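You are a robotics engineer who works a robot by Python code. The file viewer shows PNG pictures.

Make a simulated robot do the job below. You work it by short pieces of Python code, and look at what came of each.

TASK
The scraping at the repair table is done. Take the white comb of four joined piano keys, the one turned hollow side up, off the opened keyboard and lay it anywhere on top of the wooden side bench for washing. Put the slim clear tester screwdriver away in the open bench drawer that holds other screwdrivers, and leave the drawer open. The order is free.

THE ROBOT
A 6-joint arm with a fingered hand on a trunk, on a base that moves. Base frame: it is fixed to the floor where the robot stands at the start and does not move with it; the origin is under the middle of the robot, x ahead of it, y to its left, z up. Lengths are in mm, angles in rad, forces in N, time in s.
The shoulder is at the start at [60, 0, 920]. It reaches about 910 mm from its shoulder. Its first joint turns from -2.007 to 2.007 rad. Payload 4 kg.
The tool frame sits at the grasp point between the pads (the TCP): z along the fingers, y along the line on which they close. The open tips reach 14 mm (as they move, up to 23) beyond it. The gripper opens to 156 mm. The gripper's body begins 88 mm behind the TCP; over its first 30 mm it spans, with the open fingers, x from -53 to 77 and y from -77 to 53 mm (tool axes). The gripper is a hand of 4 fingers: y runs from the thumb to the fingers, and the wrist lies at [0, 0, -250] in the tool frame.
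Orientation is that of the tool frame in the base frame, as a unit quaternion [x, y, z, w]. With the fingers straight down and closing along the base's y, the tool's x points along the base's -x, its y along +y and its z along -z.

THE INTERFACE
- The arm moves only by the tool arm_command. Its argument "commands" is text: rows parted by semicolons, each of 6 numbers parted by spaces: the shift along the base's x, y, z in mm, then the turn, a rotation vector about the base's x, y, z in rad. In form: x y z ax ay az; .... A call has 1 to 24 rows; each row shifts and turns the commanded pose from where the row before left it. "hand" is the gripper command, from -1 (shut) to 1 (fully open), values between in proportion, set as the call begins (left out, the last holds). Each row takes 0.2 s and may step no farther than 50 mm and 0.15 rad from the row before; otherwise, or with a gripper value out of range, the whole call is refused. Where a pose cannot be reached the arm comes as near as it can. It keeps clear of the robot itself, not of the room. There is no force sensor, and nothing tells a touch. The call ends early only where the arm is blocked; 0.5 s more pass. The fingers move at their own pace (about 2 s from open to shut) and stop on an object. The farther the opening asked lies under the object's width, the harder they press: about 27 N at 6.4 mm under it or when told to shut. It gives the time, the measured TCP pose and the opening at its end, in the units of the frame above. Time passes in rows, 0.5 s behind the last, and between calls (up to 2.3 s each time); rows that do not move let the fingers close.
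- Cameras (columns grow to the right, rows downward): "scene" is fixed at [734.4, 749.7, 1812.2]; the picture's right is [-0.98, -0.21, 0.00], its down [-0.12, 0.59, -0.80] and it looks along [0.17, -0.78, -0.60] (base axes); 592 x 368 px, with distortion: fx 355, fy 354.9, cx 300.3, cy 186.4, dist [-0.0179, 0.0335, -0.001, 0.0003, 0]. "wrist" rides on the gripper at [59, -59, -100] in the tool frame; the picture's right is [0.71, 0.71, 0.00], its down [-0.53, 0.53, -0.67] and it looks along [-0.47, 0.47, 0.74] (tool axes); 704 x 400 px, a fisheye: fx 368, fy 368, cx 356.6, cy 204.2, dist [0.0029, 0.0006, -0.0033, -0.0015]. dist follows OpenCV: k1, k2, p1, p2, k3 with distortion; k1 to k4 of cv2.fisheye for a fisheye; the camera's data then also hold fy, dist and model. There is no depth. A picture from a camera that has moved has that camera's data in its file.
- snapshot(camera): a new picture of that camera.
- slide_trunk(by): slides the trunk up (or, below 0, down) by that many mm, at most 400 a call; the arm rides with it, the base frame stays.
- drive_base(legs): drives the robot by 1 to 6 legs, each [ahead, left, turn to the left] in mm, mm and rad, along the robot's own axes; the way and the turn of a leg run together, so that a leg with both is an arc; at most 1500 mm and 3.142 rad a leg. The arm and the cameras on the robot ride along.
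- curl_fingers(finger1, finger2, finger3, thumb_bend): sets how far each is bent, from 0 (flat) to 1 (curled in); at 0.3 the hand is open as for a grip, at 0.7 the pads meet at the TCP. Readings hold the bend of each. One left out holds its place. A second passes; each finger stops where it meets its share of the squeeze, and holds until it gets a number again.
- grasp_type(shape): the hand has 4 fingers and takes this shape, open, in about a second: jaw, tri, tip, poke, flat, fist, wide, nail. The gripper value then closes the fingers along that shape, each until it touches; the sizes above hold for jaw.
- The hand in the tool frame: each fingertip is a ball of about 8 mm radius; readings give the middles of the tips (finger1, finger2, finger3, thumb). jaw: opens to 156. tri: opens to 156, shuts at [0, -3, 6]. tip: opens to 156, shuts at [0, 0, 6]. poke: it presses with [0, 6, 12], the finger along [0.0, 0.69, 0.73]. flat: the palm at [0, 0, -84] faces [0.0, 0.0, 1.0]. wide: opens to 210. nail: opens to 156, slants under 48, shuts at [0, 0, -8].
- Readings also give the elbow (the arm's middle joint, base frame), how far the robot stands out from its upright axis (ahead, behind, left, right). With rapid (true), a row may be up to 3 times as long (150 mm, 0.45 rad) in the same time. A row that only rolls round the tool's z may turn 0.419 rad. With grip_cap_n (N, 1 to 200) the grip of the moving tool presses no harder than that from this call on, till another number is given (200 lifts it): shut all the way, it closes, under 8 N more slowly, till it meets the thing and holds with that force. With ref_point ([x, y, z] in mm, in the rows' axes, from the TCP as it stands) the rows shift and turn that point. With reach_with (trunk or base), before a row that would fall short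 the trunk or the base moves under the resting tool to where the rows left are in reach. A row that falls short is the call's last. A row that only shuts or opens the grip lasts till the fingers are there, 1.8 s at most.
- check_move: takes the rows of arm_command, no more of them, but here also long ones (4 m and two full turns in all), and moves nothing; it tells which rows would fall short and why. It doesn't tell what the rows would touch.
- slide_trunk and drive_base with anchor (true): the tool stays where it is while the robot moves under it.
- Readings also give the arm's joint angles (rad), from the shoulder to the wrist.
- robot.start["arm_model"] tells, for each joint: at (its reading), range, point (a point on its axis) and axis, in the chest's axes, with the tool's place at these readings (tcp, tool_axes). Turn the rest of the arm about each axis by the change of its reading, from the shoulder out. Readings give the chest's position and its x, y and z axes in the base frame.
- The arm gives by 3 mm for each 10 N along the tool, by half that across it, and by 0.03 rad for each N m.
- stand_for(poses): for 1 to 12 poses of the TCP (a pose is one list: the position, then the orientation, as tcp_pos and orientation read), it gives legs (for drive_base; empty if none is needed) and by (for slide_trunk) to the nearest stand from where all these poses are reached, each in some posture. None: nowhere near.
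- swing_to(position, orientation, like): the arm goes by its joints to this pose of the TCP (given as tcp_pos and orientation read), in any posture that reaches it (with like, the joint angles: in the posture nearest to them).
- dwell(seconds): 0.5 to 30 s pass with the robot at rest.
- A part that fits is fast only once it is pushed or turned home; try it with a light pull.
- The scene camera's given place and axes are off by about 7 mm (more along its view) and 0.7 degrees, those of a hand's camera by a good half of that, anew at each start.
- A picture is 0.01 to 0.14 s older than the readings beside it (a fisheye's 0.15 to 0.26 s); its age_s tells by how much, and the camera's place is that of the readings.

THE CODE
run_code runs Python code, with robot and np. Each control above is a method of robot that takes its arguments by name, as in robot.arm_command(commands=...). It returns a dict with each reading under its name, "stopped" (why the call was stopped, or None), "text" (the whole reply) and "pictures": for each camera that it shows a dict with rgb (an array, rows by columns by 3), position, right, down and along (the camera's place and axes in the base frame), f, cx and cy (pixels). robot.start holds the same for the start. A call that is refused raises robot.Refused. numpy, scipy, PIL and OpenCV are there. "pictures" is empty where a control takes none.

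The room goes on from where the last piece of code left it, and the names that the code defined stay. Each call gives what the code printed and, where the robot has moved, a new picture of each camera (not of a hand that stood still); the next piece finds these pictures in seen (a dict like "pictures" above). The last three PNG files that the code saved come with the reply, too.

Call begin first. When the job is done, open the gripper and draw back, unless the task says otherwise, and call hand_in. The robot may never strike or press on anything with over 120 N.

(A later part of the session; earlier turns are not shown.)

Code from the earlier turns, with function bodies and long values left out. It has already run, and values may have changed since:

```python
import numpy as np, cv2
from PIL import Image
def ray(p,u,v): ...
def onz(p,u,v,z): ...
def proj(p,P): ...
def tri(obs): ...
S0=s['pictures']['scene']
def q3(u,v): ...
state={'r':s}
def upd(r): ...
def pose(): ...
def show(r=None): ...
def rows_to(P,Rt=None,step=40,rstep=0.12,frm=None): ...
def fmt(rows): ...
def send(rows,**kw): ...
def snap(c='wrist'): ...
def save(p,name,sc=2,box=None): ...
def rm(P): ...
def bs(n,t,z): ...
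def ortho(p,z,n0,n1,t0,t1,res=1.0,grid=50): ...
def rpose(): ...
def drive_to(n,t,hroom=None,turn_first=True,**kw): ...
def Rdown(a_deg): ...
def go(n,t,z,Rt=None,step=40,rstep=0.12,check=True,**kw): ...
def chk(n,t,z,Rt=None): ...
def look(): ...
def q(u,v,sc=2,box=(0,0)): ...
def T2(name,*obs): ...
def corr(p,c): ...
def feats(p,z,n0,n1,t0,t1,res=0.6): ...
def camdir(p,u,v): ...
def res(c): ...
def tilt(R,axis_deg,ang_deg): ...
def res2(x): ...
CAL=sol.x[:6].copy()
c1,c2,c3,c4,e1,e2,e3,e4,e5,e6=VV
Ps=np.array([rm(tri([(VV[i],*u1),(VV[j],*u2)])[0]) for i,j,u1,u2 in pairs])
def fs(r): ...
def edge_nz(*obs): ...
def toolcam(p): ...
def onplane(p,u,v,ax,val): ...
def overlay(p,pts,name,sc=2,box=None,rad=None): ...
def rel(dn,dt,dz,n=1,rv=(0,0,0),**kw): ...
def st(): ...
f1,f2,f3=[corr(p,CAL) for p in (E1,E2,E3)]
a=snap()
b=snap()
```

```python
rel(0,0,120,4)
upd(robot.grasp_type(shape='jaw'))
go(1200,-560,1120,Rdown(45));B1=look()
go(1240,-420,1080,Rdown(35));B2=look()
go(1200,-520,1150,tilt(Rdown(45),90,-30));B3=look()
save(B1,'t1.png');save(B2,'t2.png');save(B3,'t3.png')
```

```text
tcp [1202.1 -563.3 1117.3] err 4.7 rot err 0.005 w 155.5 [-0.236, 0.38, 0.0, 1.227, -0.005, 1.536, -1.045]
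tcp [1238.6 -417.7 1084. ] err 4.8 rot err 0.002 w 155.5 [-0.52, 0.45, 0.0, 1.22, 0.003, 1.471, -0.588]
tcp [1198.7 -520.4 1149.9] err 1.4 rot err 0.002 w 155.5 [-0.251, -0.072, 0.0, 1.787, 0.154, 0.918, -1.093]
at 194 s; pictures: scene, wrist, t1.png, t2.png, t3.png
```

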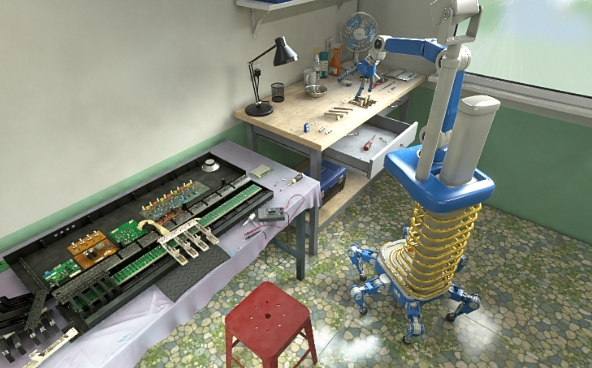

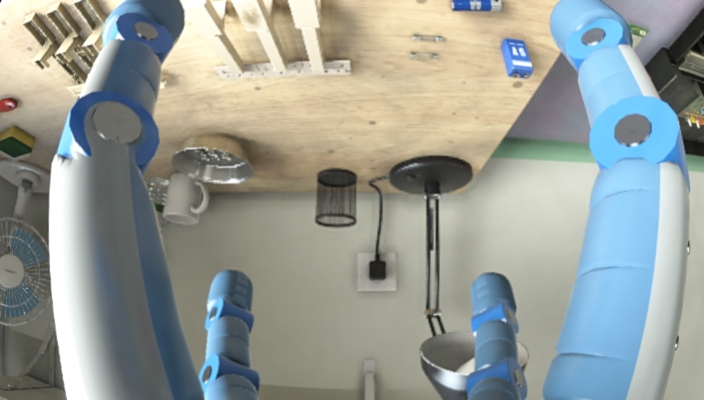

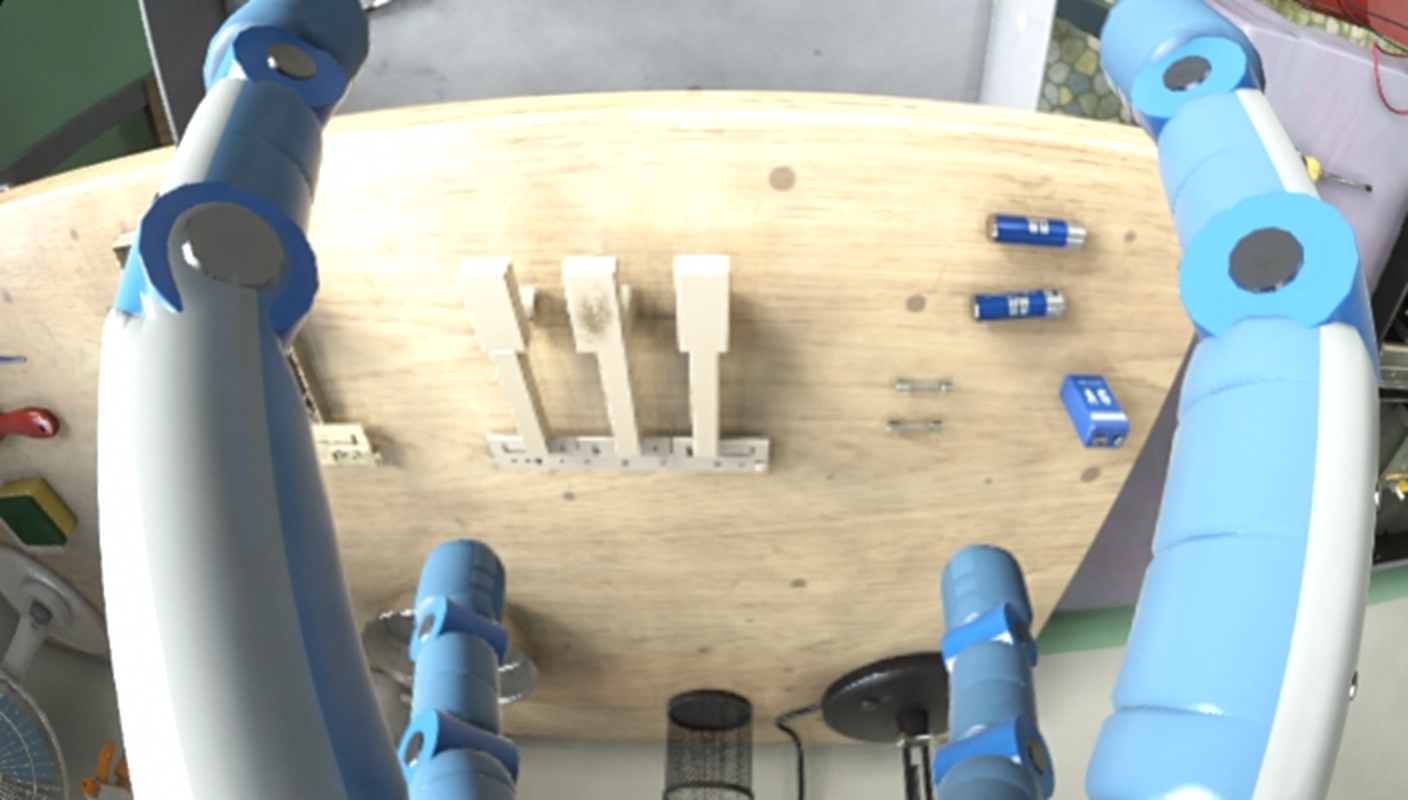

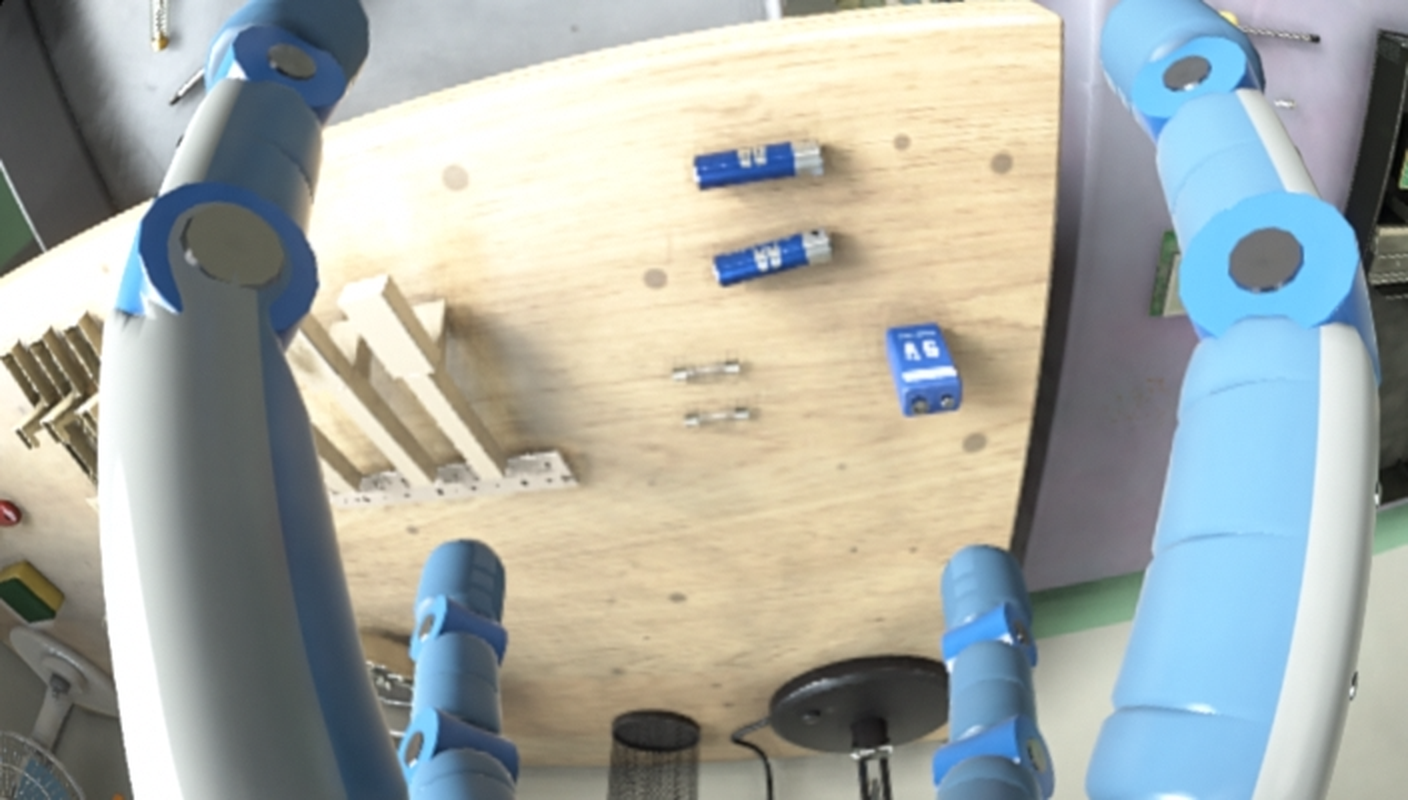

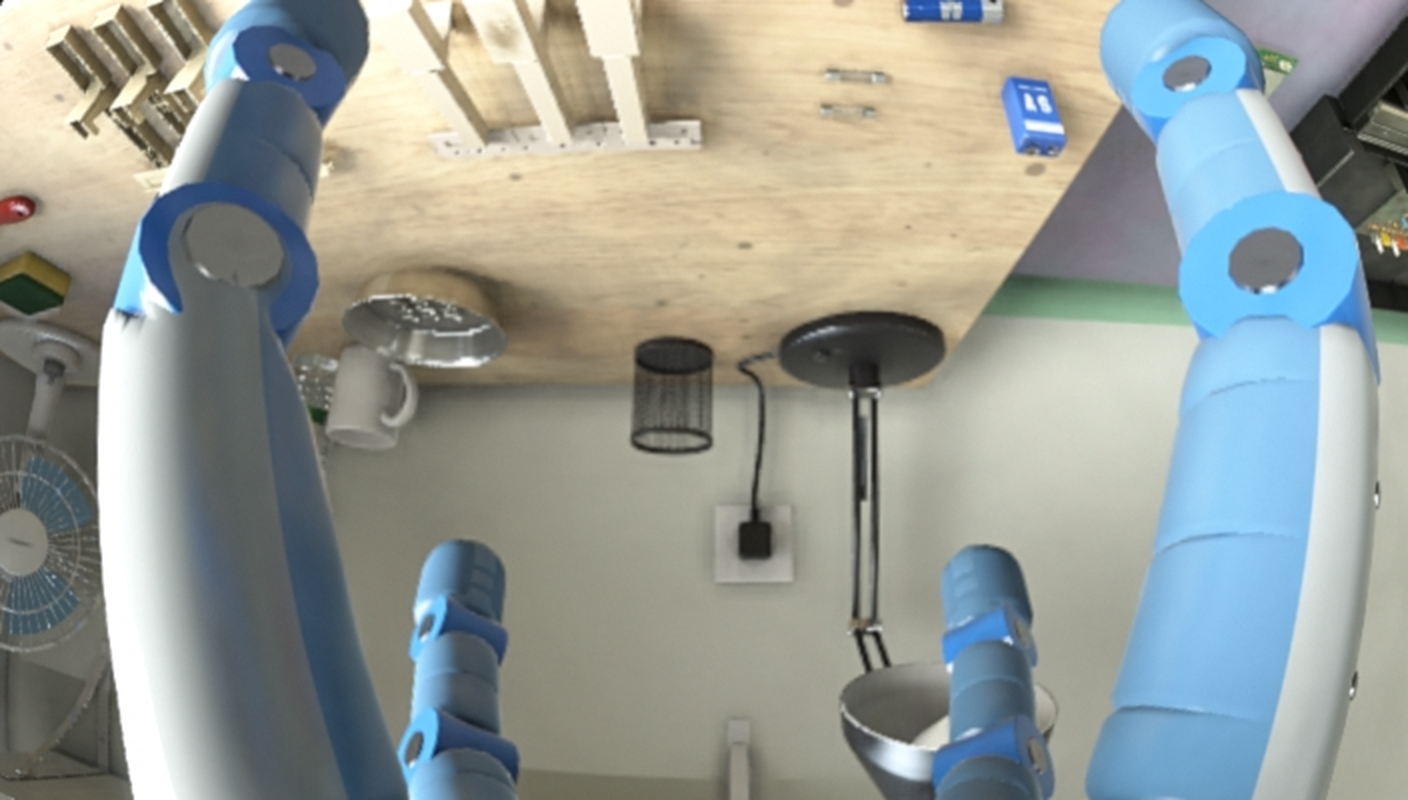

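```python
b1,b2,b3=[corr(p,CAL) for p in (B1,B2,B3)]
T2('knot1',(b1,782,178),(b2,455,177),(f2,984,622))
T2('knot2',(b1,916,303),(b2,655,278))
T2('knot3',(b1,1090,474),(b2,974,442),(b3,1036,170))
T2('knot4',(b1,797,583),(b2,677,597),(b3,744,245))
T2('knot5',(b1,569,496),(b2,413,529),(b3,515,176))
X,e=tri([(b3,*q(865,626)),(S0,*q3(750,188))]);print('lamp elbow',rm(X),e)
X,e=tri([(b3,*q(947,708)),(S0,*q3(857,186))]);print('shade rim centre',rm(X),e)
print(rm(onz(b2,*q(1060,18),902)))
Image.fromarray(np.hstack([ortho(v,902,1180,1900,-900,-220,0.95,50) for v in (b1,b3)])).save('o1.png')
Image.fromarray(ortho(S0,902,1100,1950,-1600,-220,1.0,100)).save('o2.png')
```

```text
knot1 [1253.9 -536.5  901.8] [1.2, 0.7, 0.7]
knot2 [1321.2 -463.9  899.1] [0.1, 0.1]
knot3 [1449.2 -313.9  899.5] [0.6, 0.5, 0.7]
knot4 [1569.1 -505.2  895.7] [0.7, 0.2, 0.9]
knot5 [1474.6 -661.9  896.6] [0.7, 0.2, 0.9]
lamp elbow [1795.2 -380.2 1175.6] [3.6, 3.6]
shade rim centre [1529.7 -381.3 1234.1] [0.9, 0.9]
[1222.8 -284.9  902. ]
at 194 s; pictures: o1.png, o2.png
```

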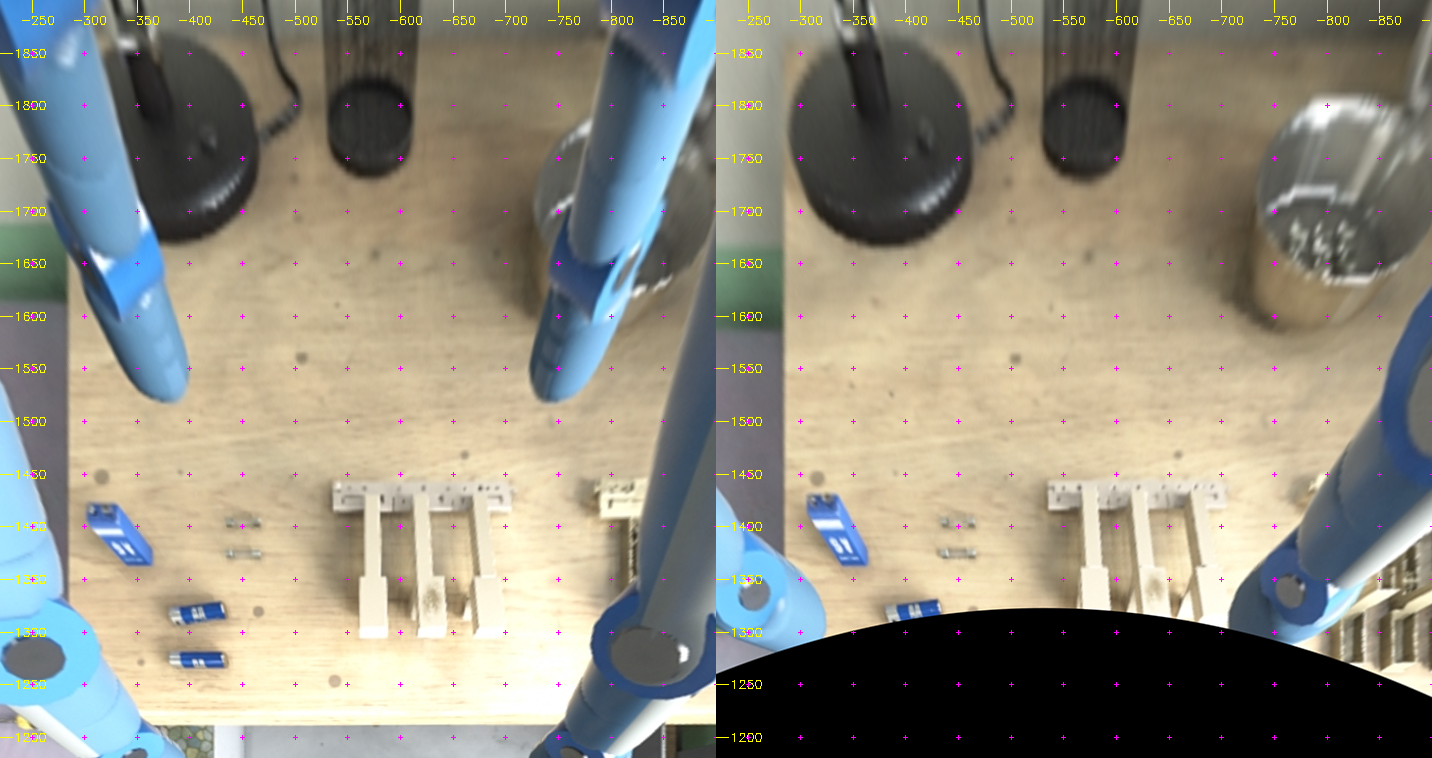

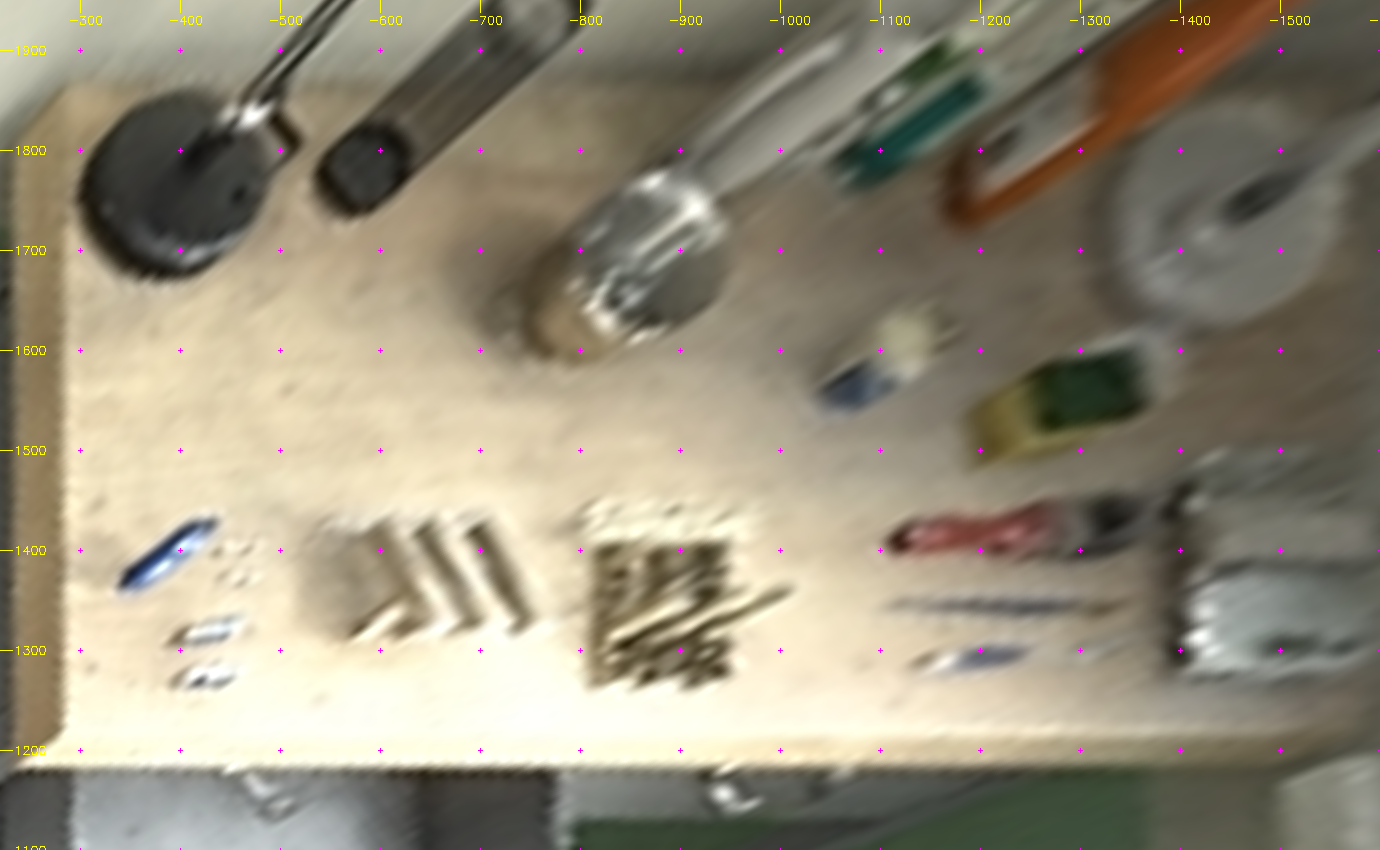

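```python
go(1020,-590,1080,Rdown(15))
upd(robot.slide_trunk(by=90))
drive_to(665,-470,0)
show()
Sx=snap('scene')
def rb(x,y,z):
    p,h=rpose();return p+np.array([x*np.cos(h)-y*np.sin(h),x*np.sin(h)+y*np.cos(h),z])
pts=[rb(x,0,z) for x in (0,100,200) for z in (400,600,800,1000)]
overlay(Sx,pts,'t1.png',5,(320,100,520,350))
```

```text
tcp [1019.5 -587.1 1080.3] err 3.0 rot err 0.007 w 155.5 [-0.023, -0.148, 0.0, 1.972, -0.003, 1.312, -0.735]
base room [ 667.8 -473.8    0. ] -0.5729577951308238
{'t': 203.4, 'tcp_pos': [735.6, -902.3, 1170.3], 'orientation': [0.601, 0.799, -0.001, 0.002], 'gripper_width': 155.5, 'joint angles': [-0.023, -0.148, 0.0, 1.97, -0.003, 1.314, -0.737], 'robot x, y, heading': [380.1, -725.3, -0.481], 'trunk travel left (down, up)': [-715.0, 275.0], 'elbow': [424.0, -747.7, 1471.8], 'stands out': [474.0, 322.0, 371.0, 372.0]}
at 203 s; pictures: scene, wrist, t1.png
```

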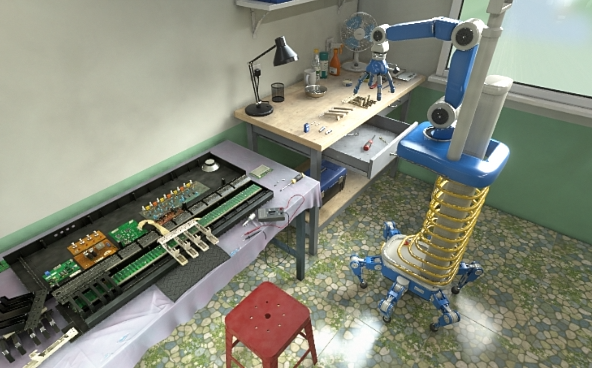

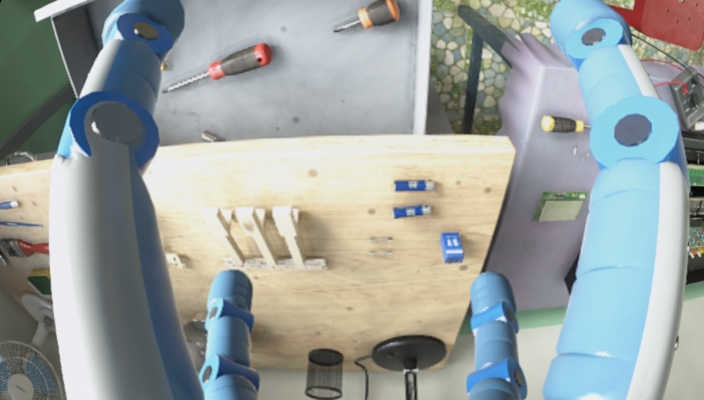

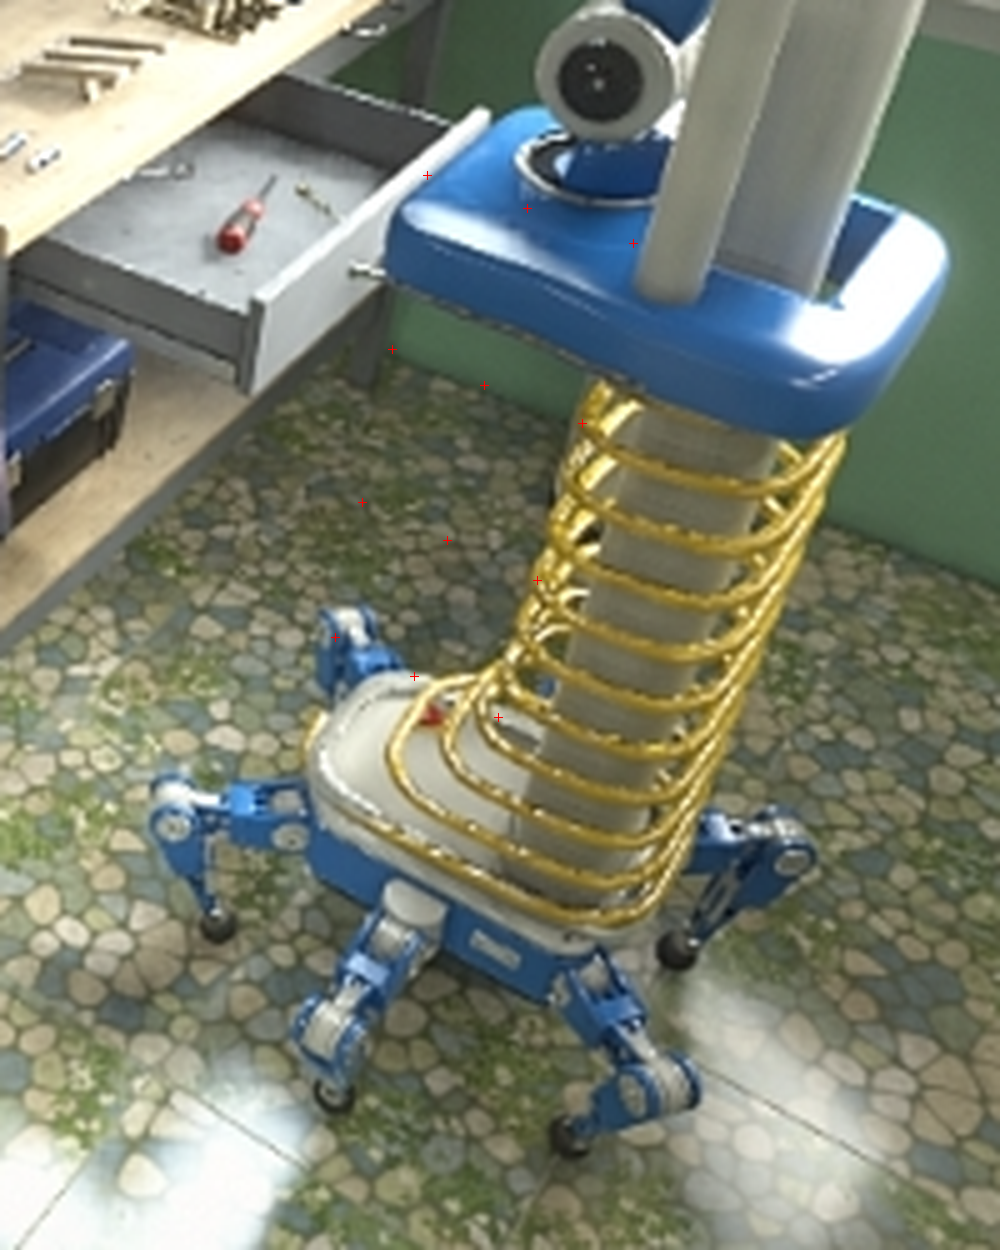

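```python
drive_to(380,-450)
drive_to(380,300,-30,turn_first=False)
drive_to(380,965)
upd(robot.slide_trunk(by=-60))
drive_to(795,965)
show()
Image.fromarray(np.hstack([ortho(v,811,1170,1400,400,620,0.31,20) for v in (c1,c2)])).save('o1.png')
```

```text
base room [ 380.5 -451.4    0. ] -0.2291831180523295
base room [382.4 297.6   0. ] -30.71053781901212
base room [392.3 949.3   0. ] -31.85645340927377
base room [803.4 960.9   0. ] -30.538650480472878
{'t': 236.5, 'tcp_pos': [1375.5, 162.4, 1110.4], 'orientation': [0.788, 0.616, -0.002, 0.002], 'gripper_width': 155.5, 'joint angles': [-0.021, -0.148, 0.0, 1.972, -0.003, 1.312, -0.738], 'robot x, y, heading': [1151.9, 491.7, -1.004], 'trunk travel left (down, up)': [-656.0, 334.0], 'elbow': [1183.2, 450.5, 1412.5], 'stands out': [474.0, 335.0, 372.0, 373.0]}
at 237 s; pictures: scene, wrist, o1.png
```

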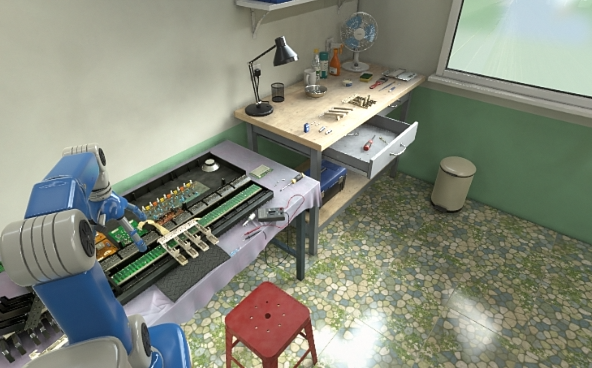

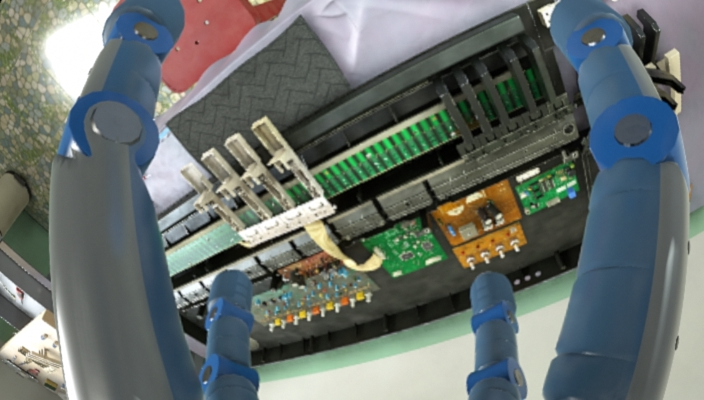

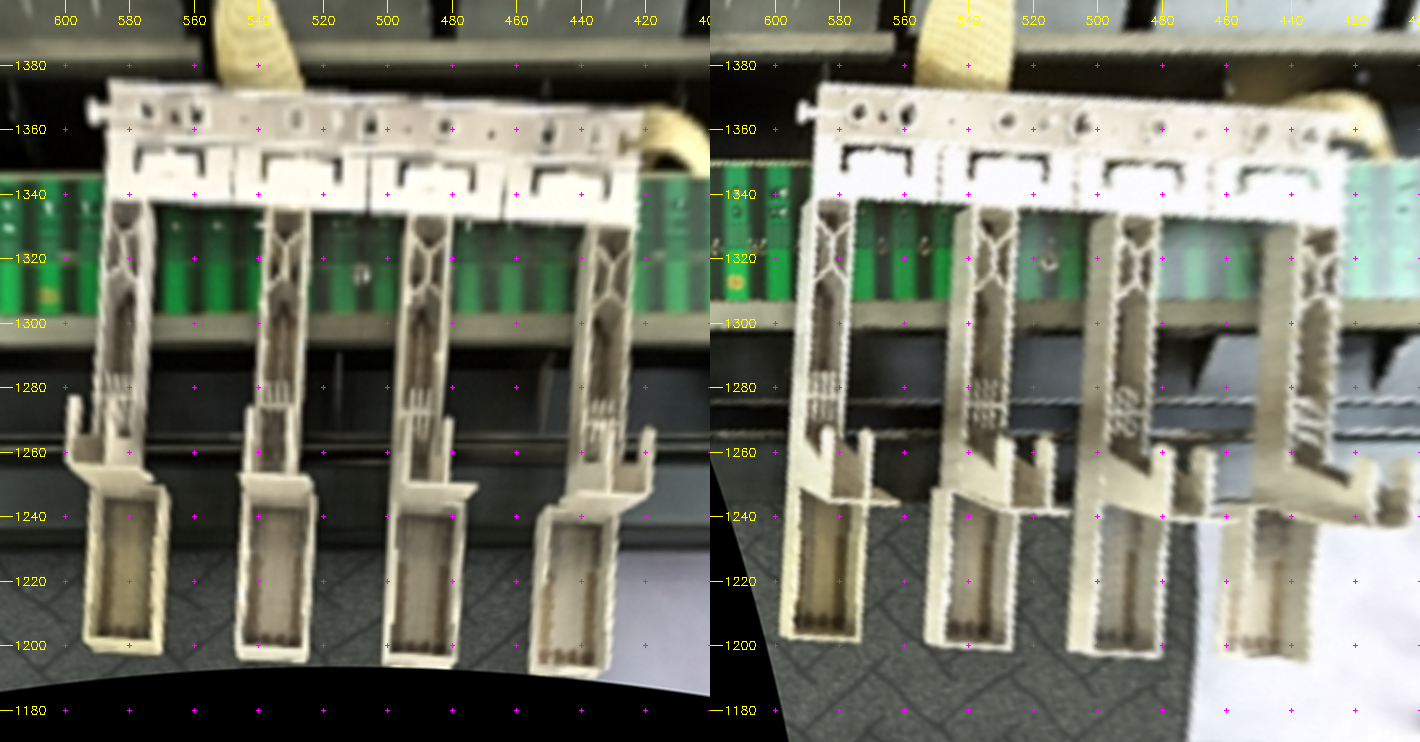

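```python
T2('hexA',(c1,858,303),(c2,835,160));T2('hexB',(c1,745,297),(c2,775,273));T2('hexC',(c1,641,293),(c2,730,358))
T2('A front outer',(c1,924,28),(c2,515,16));T2('hole',(c1,685,375),(c2,840,357));T2('hookA end',(c1,910,215),(c2,675,125))
def ont(p,u,v,t):
    o,d=ray(p,u,v);o=rm(o);d=rm(d);return o+d*(t-o[1])/d[1]
for u,v,t in [(428,507,594),(424,538,594),(800,530,589.5),(800,563,589.5),(1020,543,587),(1028,572,587),(800,688,540),(800,720,540)]:
    print(ont(c4,*q(u,v,3,(150,0)),t))
RC=Rdown(90-2.7)
chk(1285,511,800,RC)
go(1285,511,930,RC);st()
r=upd(robot.grasp_type(shape='tip'));fs(r)
r=upd(robot.arm_command(commands='0 0 0 0 0 0',hand=-0.05,grip_cap_n=20));st()
K1=snap();k1=corr(K1,CAL)
P,R=pose();tips=[P+R.apply(np.array(x)) for x in state['r']['fingertips']];print([rm(x) for x in tips])
overlay(k1,[np.r_[x[:2],804] for x in tips],'t1.png',2,rad=8)
```

```text
hexA [1323.5  582.2  806.1] [0.2, 0.2]
hexB [1320.4  532.   808.7] [0.7, 0.7]
hexC [1318.8  487.4  808.6] [0.8, 0.8]
A front outer [1201.5  595.7  803.4] [0.2, 0.2]
hole [1361.   505.7  811.7] [0.4, 0.4]
hookA end [1262.5  588.1  843.2] [1.2, 1.2]
[1201.4  594.   796.8]
[1202.2  594.   808.3]
[1286.1  589.5  798.3]
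[1284.7  589.5  810.3]
[1340.   587.   798.1]
[1339.  587.  809.]
[1291.4  540.   799.8]
[1290.2  540.   811.1]
every row is in reach
fingertips at the last pose, as now bent (base frame): [[1302.0, -84.0, 794.0], [1419.0, -52.0, 794.0], [1451.0, -170.0, 794.0], [1334.0, -202.0, 793.0]]
tcp [1287.   514.6  929.7] err 4.1 rot err 0.003 w 155.5 [0.241, 0.881, 0.0, 1.052, -0.003, 1.208, -2.299]
[1285.6  514.5  929.5] 155.5 [[85.9, 0.9, 5.8], [0.9, 86.2, 6.0], [-86.3, -0.2, 5.6], [-0.2, -85.7, 6.9]] [0.88, 1.056, 1.208]
tip 155.1 [0.04, 0.3, 0.08, 0.26] [[113.0, 0.5, -10.0], [0.9, 86.2, 6.0], [-110.8, 0.0, -7.9], [-0.2, -85.7, 6.9]]
[1286.3  513.5  928.8] 74.1 [[113.2, 0.5, -8.9], [0.1, 45.6, 5.8], [-112.9, 0.0, -10.0], [0.1, -44.6, 5.8]] [0.885, 1.047, 1.21]
[array([1173.3,  519.3,  937.9]), array([1288.4,  559.1,  922.9]), array([1399.1,  508.3,  938.6]), array([1284.1,  469. ,  923.1])]
at 245 s; pictures: scene, wrist, t1.png
```

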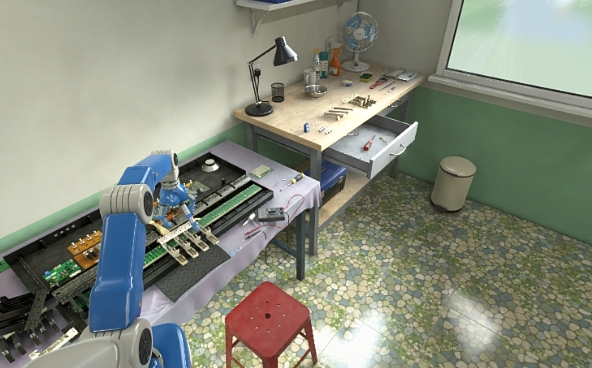

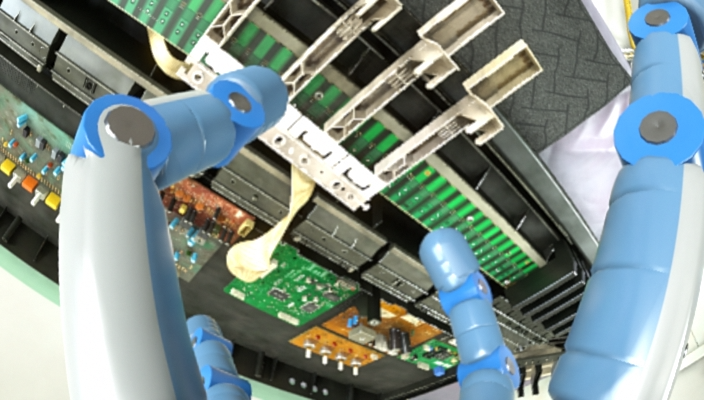

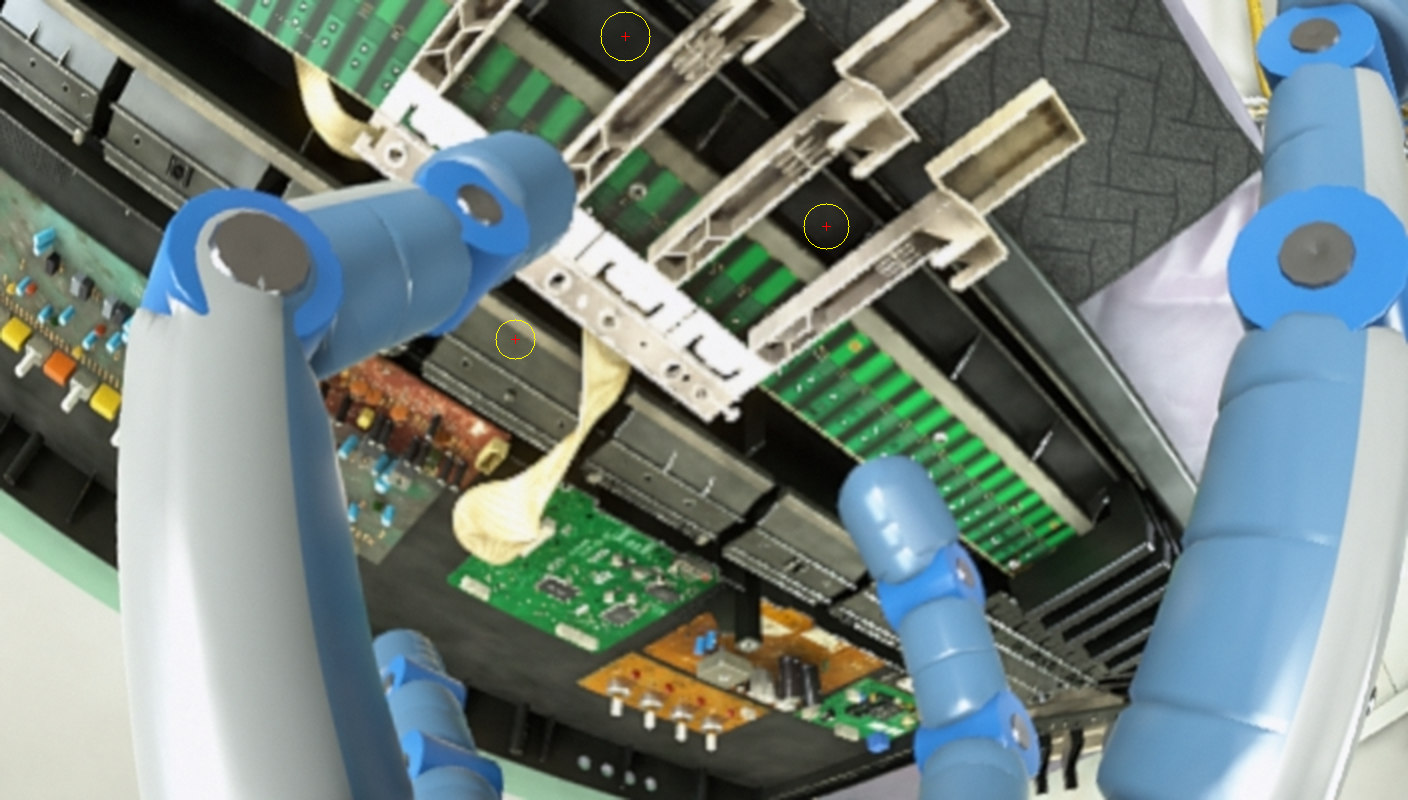

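```python
m=(Ps[:,0]>1378)&(Ps[:,0]<1460)&(Ps[:,1]>440)&(Ps[:,1]<720)
print(np.array(sorted(Ps[m].tolist()))[::3])
T2('rail hole',(c1,428,452),(c2,842,553)) 
print(edge_nz((c1,600,405),(k1,300,160),(c2,850,415)),edge_nz((c1,600,420),(k1,300,180),(c2,868,420)))
r=upd(robot.arm_command(commands='0 0 0 0 0 0',hand=-0.095));st()
go(1281,511,850,RC,step=15);st()
K2=snap();k2=corr(K2,CAL)
P,R=pose();tips=[P+R.apply(np.array(x)) for x in state['r']['fingertips']];print([rm(x) for x in tips])
overlay(k2,[np.r_[x[:2],805] for x in tips],'t1.png',2,rad=8)
Image.fromarray(ortho(k2,809,1170,1450,400,620,0.31,20)).save('o1.png')
```

```text
[[1379.   528.3  807.6]
 [1380.9  536.3  820.8]
 [1383.   559.2  805.4]
 [1385.6  622.2  792.8]
 [1388.9  651.8  806.1]
 [1390.6  633.5  803.4]
 [1391.   715.   802.4]
 [1391.7  634.1  802.3]
 [1393.3  649.2  805.2]
 [1395.1  466.5  804.4]
 [1396.5  602.2  803.3]
 [1397.   565.6  804.8]
 [1397.4  623.   804. ]
 [1398.9  481.5  803.5]
 [1399.9  662.   802.6]
 [1402.   711.9  806.9]
 [1415.4  633.9  805.8]
 [1420.3  707.2  811.5]
 [1427.7  713.9  804.9]
 [1431.2  548.8  808.4]
 [1436.4  491.   805.5]
 [1441.   443.7  811. ]
 [1442.8  440.   808.4]
 [1445.9  455.7  810.8]
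 [1447.1  502.8  805.6]
 [1447.8  517.3  805.4]
 [1448.8  710.2  802.2]
 [1450.4  491.6  808.7]]
rail hole [1449.   345.5  776. ] [0.2, 0.2]
(array([1381.9,  809.6]), array([-0.7,  1.1, -0.5])) (array([1390.1,  810.1]), array([ 0.1, -0.2,  0.1]))
[1286.3  513.5  928.8] 71.8 [[112.7, -0.4, -8.6], [0.2, 42.7, 6.0], [-115.2, 0.3, -10.5], [0.0, -44.1, 5.8]] [0.885, 1.047, 1.21]
tcp [1277.7  508.8  852.2] err 4.5 rot err 0.003 w 71.8 [0.258, 0.984, 0.0, 1.096, -0.003, 1.061, -2.314]
[1277.8  508.9  852.3] 71.8 [[112.7, -0.4, -8.6], [0.2, 42.7, 6.0], [-115.2, 0.3, -10.5], [0.0, -44.1, 5.8]] [0.983, 1.096, 1.061]
[array([1165.2,  513.7,  861.1]), array([1279.6,  551.5,  846.2]), array([1392.9,  503.8,  862.6]), array([1275.8,  464.8,  846.6])]
at 248 s; pictures: scene, wrist, t1.png, o1.png
```

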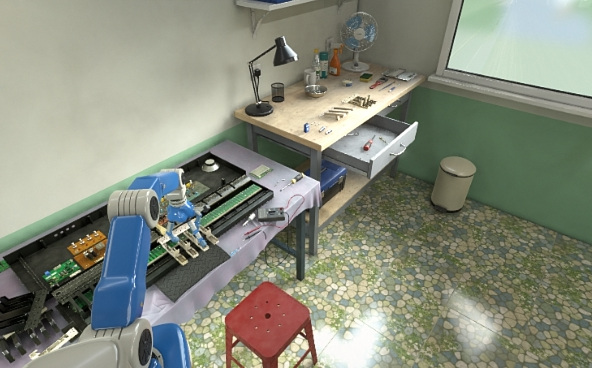

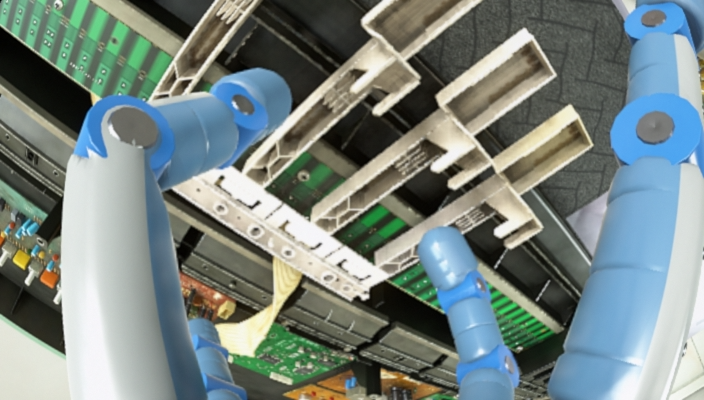

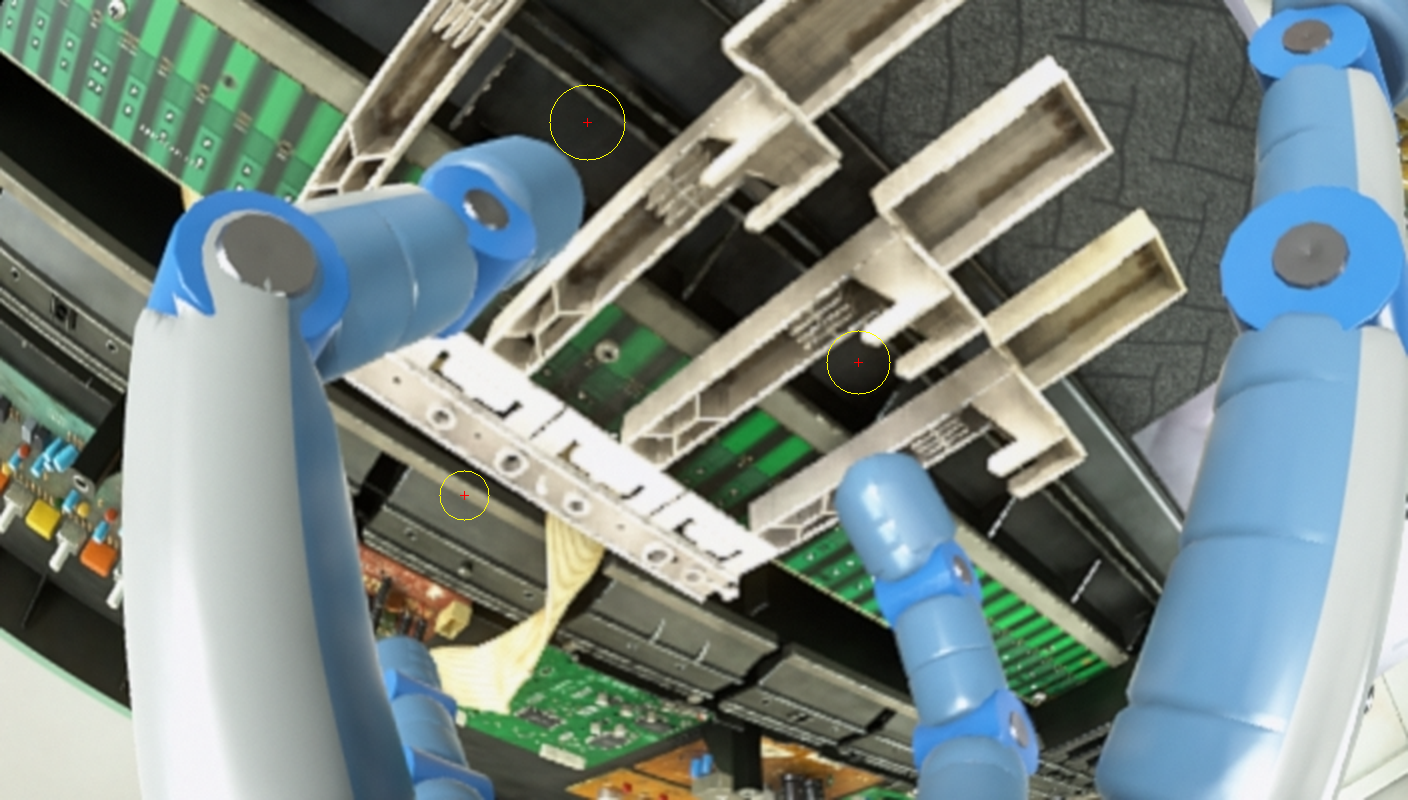

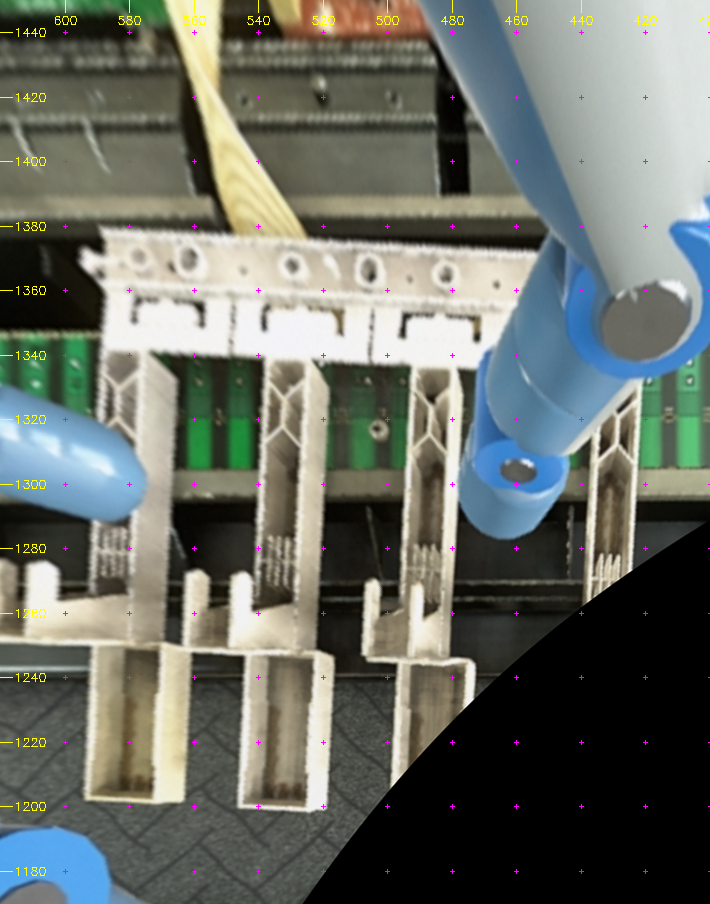

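```python
rel(4.5,2.5,0);st()
rel(0,0,-28,4);st()
p=rm(pose()[0]);rel(1282-p[0],511.5-p[1],0);st()
p=rm(pose()[0]);rel(0,0,814-p[2],2);st()
save(snap(),'t1.png')
```

```text
[1282.3  510.9  853.6] 71.8 [[112.7, -0.4, -8.6], [0.2, 42.7, 6.0], [-115.2, 0.3, -10.5], [0.0, -44.1, 5.8]] [0.99, 1.086, 1.066]
[1284.4  511.1  822.5] 71.8 [[112.7, -0.4, -8.6], [0.2, 42.7, 6.0], [-115.2, 0.3, -10.5], [0.0, -44.1, 5.8]] [1.042, 1.08, 1.019]
[1280.9  510.7  824.6] 71.8 [[112.7, -0.4, -8.6], [0.2, 42.7, 6.0], [-115.2, 0.3, -10.5], [0.0, -44.1, 5.8]] [1.035, 1.093, 1.014]
[1280.5  511.6  812.8] 71.8 [[112.7, -0.4, -8.6], [0.2, 42.7, 6.0], [-115.2, 0.3, -10.5], [0.0, -44.1, 5.8]] [1.054, 1.089, 0.998]
at 254 s; pictures: scene, wrist, t1.png
```

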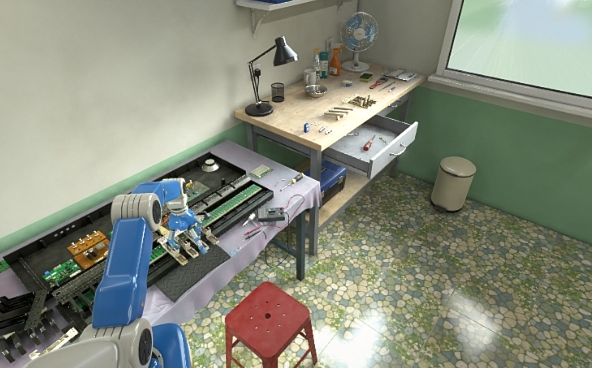

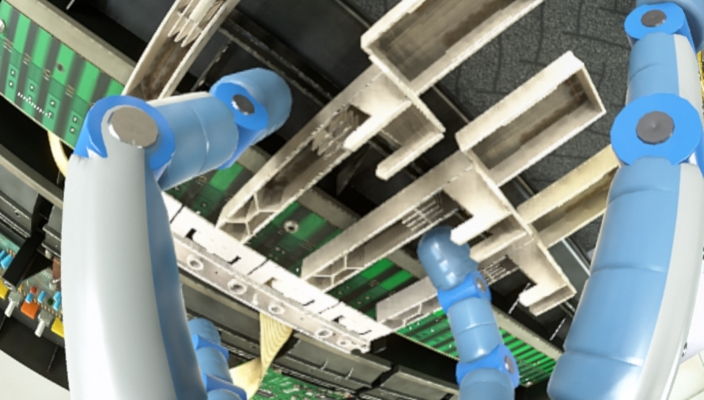

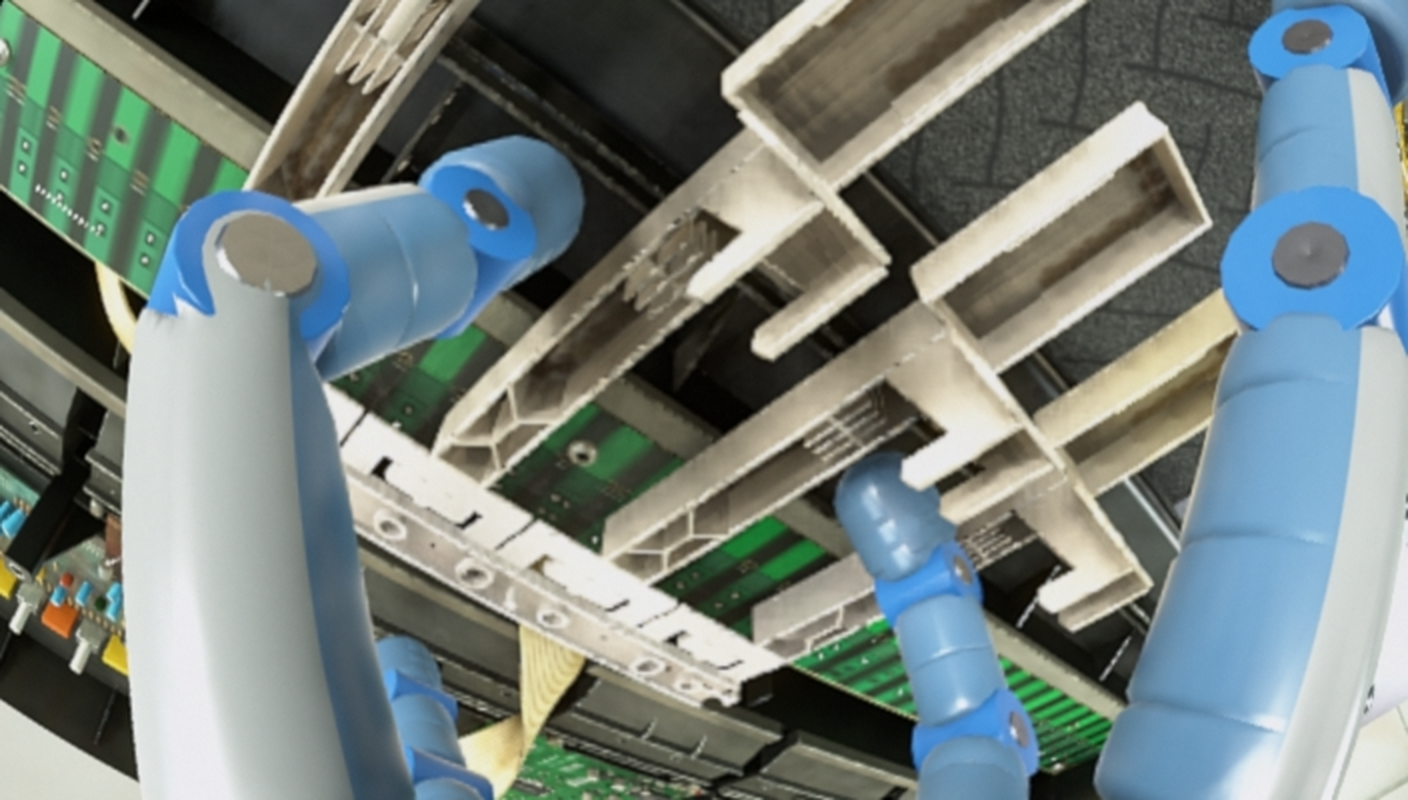

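```python
K3=snap();k3=corr(K3,CAL)
T2('hexB',(k1,693,240),(k2,675,438),(k3,650,556),(c1,745,297));T2('hole',(k1,559,278),(k2,512,462),(k3,472,573),(c1,685,375))
pts=[bs(n,t,z) for n,t in [(1282,482),(1300,481),(1282,528),(1300,527)] for z in (797.5,809)]
overlay(k3,pts,'t1.png',5,(230,70,490,300))
```

```text
hexB [1320.6  529.1  813.8] [2.3, 2.3, 3.6, 4.7]
hole [1361.5  504.7  811.8] [0.9, 0.8, 0.6, 1.5]
at 254 s; pictures: t1.png
```

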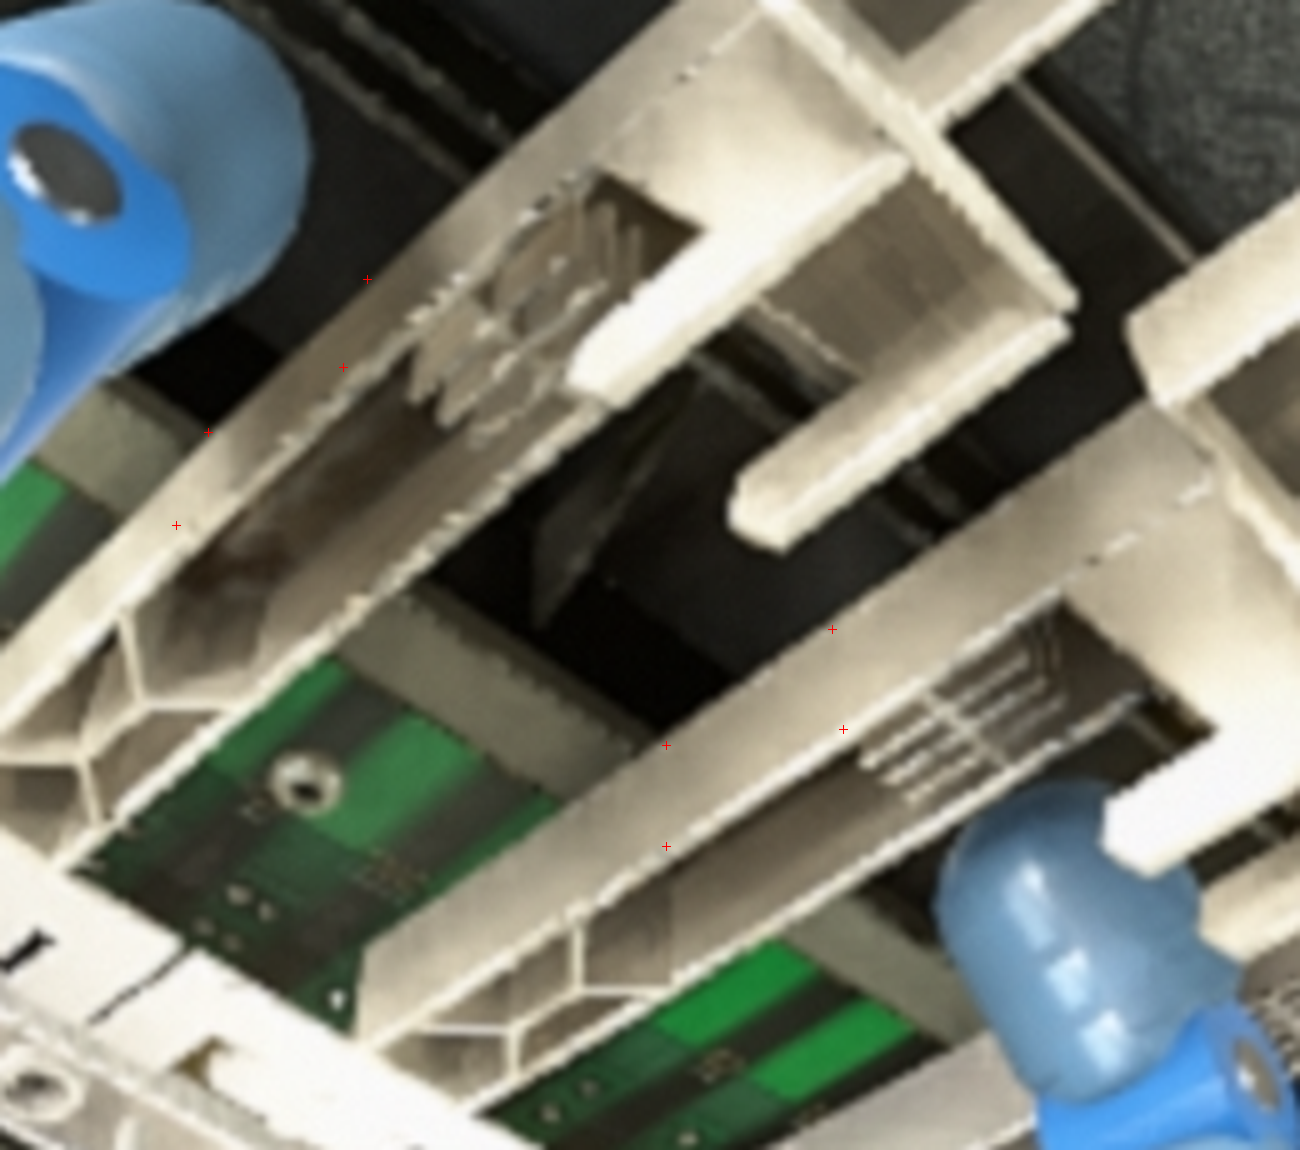

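```python
rel(0,0,-3);st()
r=upd(robot.arm_command(commands='0 0 0 0 0 0',hand=-1,grip_cap_n=15));st();st()
a=snap();save(a,'t1.png')
```

```text
[1281.3  511.   811.2] 71.8 [[112.7, -0.4, -8.6], [0.2, 42.7, 6.0], [-115.2, 0.3, -10.5], [0.0, -44.1, 5.8]] [1.058, 1.091, 0.993]
[1281.3  511.   811.1] 54.0 [[97.3, -0.2, 0.8], [-0.2, 34.7, 6.1], [-97.7, 0.0, 1.2], [-0.3, -33.0, 6.1]] [1.058, 1.091, 0.993]
[1281.4  510.9  811.3] 54.0 [[91.2, -0.2, 4.3], [-0.2, 34.7, 6.1], [-96.1, -0.5, 1.7], [-0.3, -33.0, 6.1]] [1.056, 1.091, 0.993]
at 257 s; pictures: scene, wrist, t1.png
```

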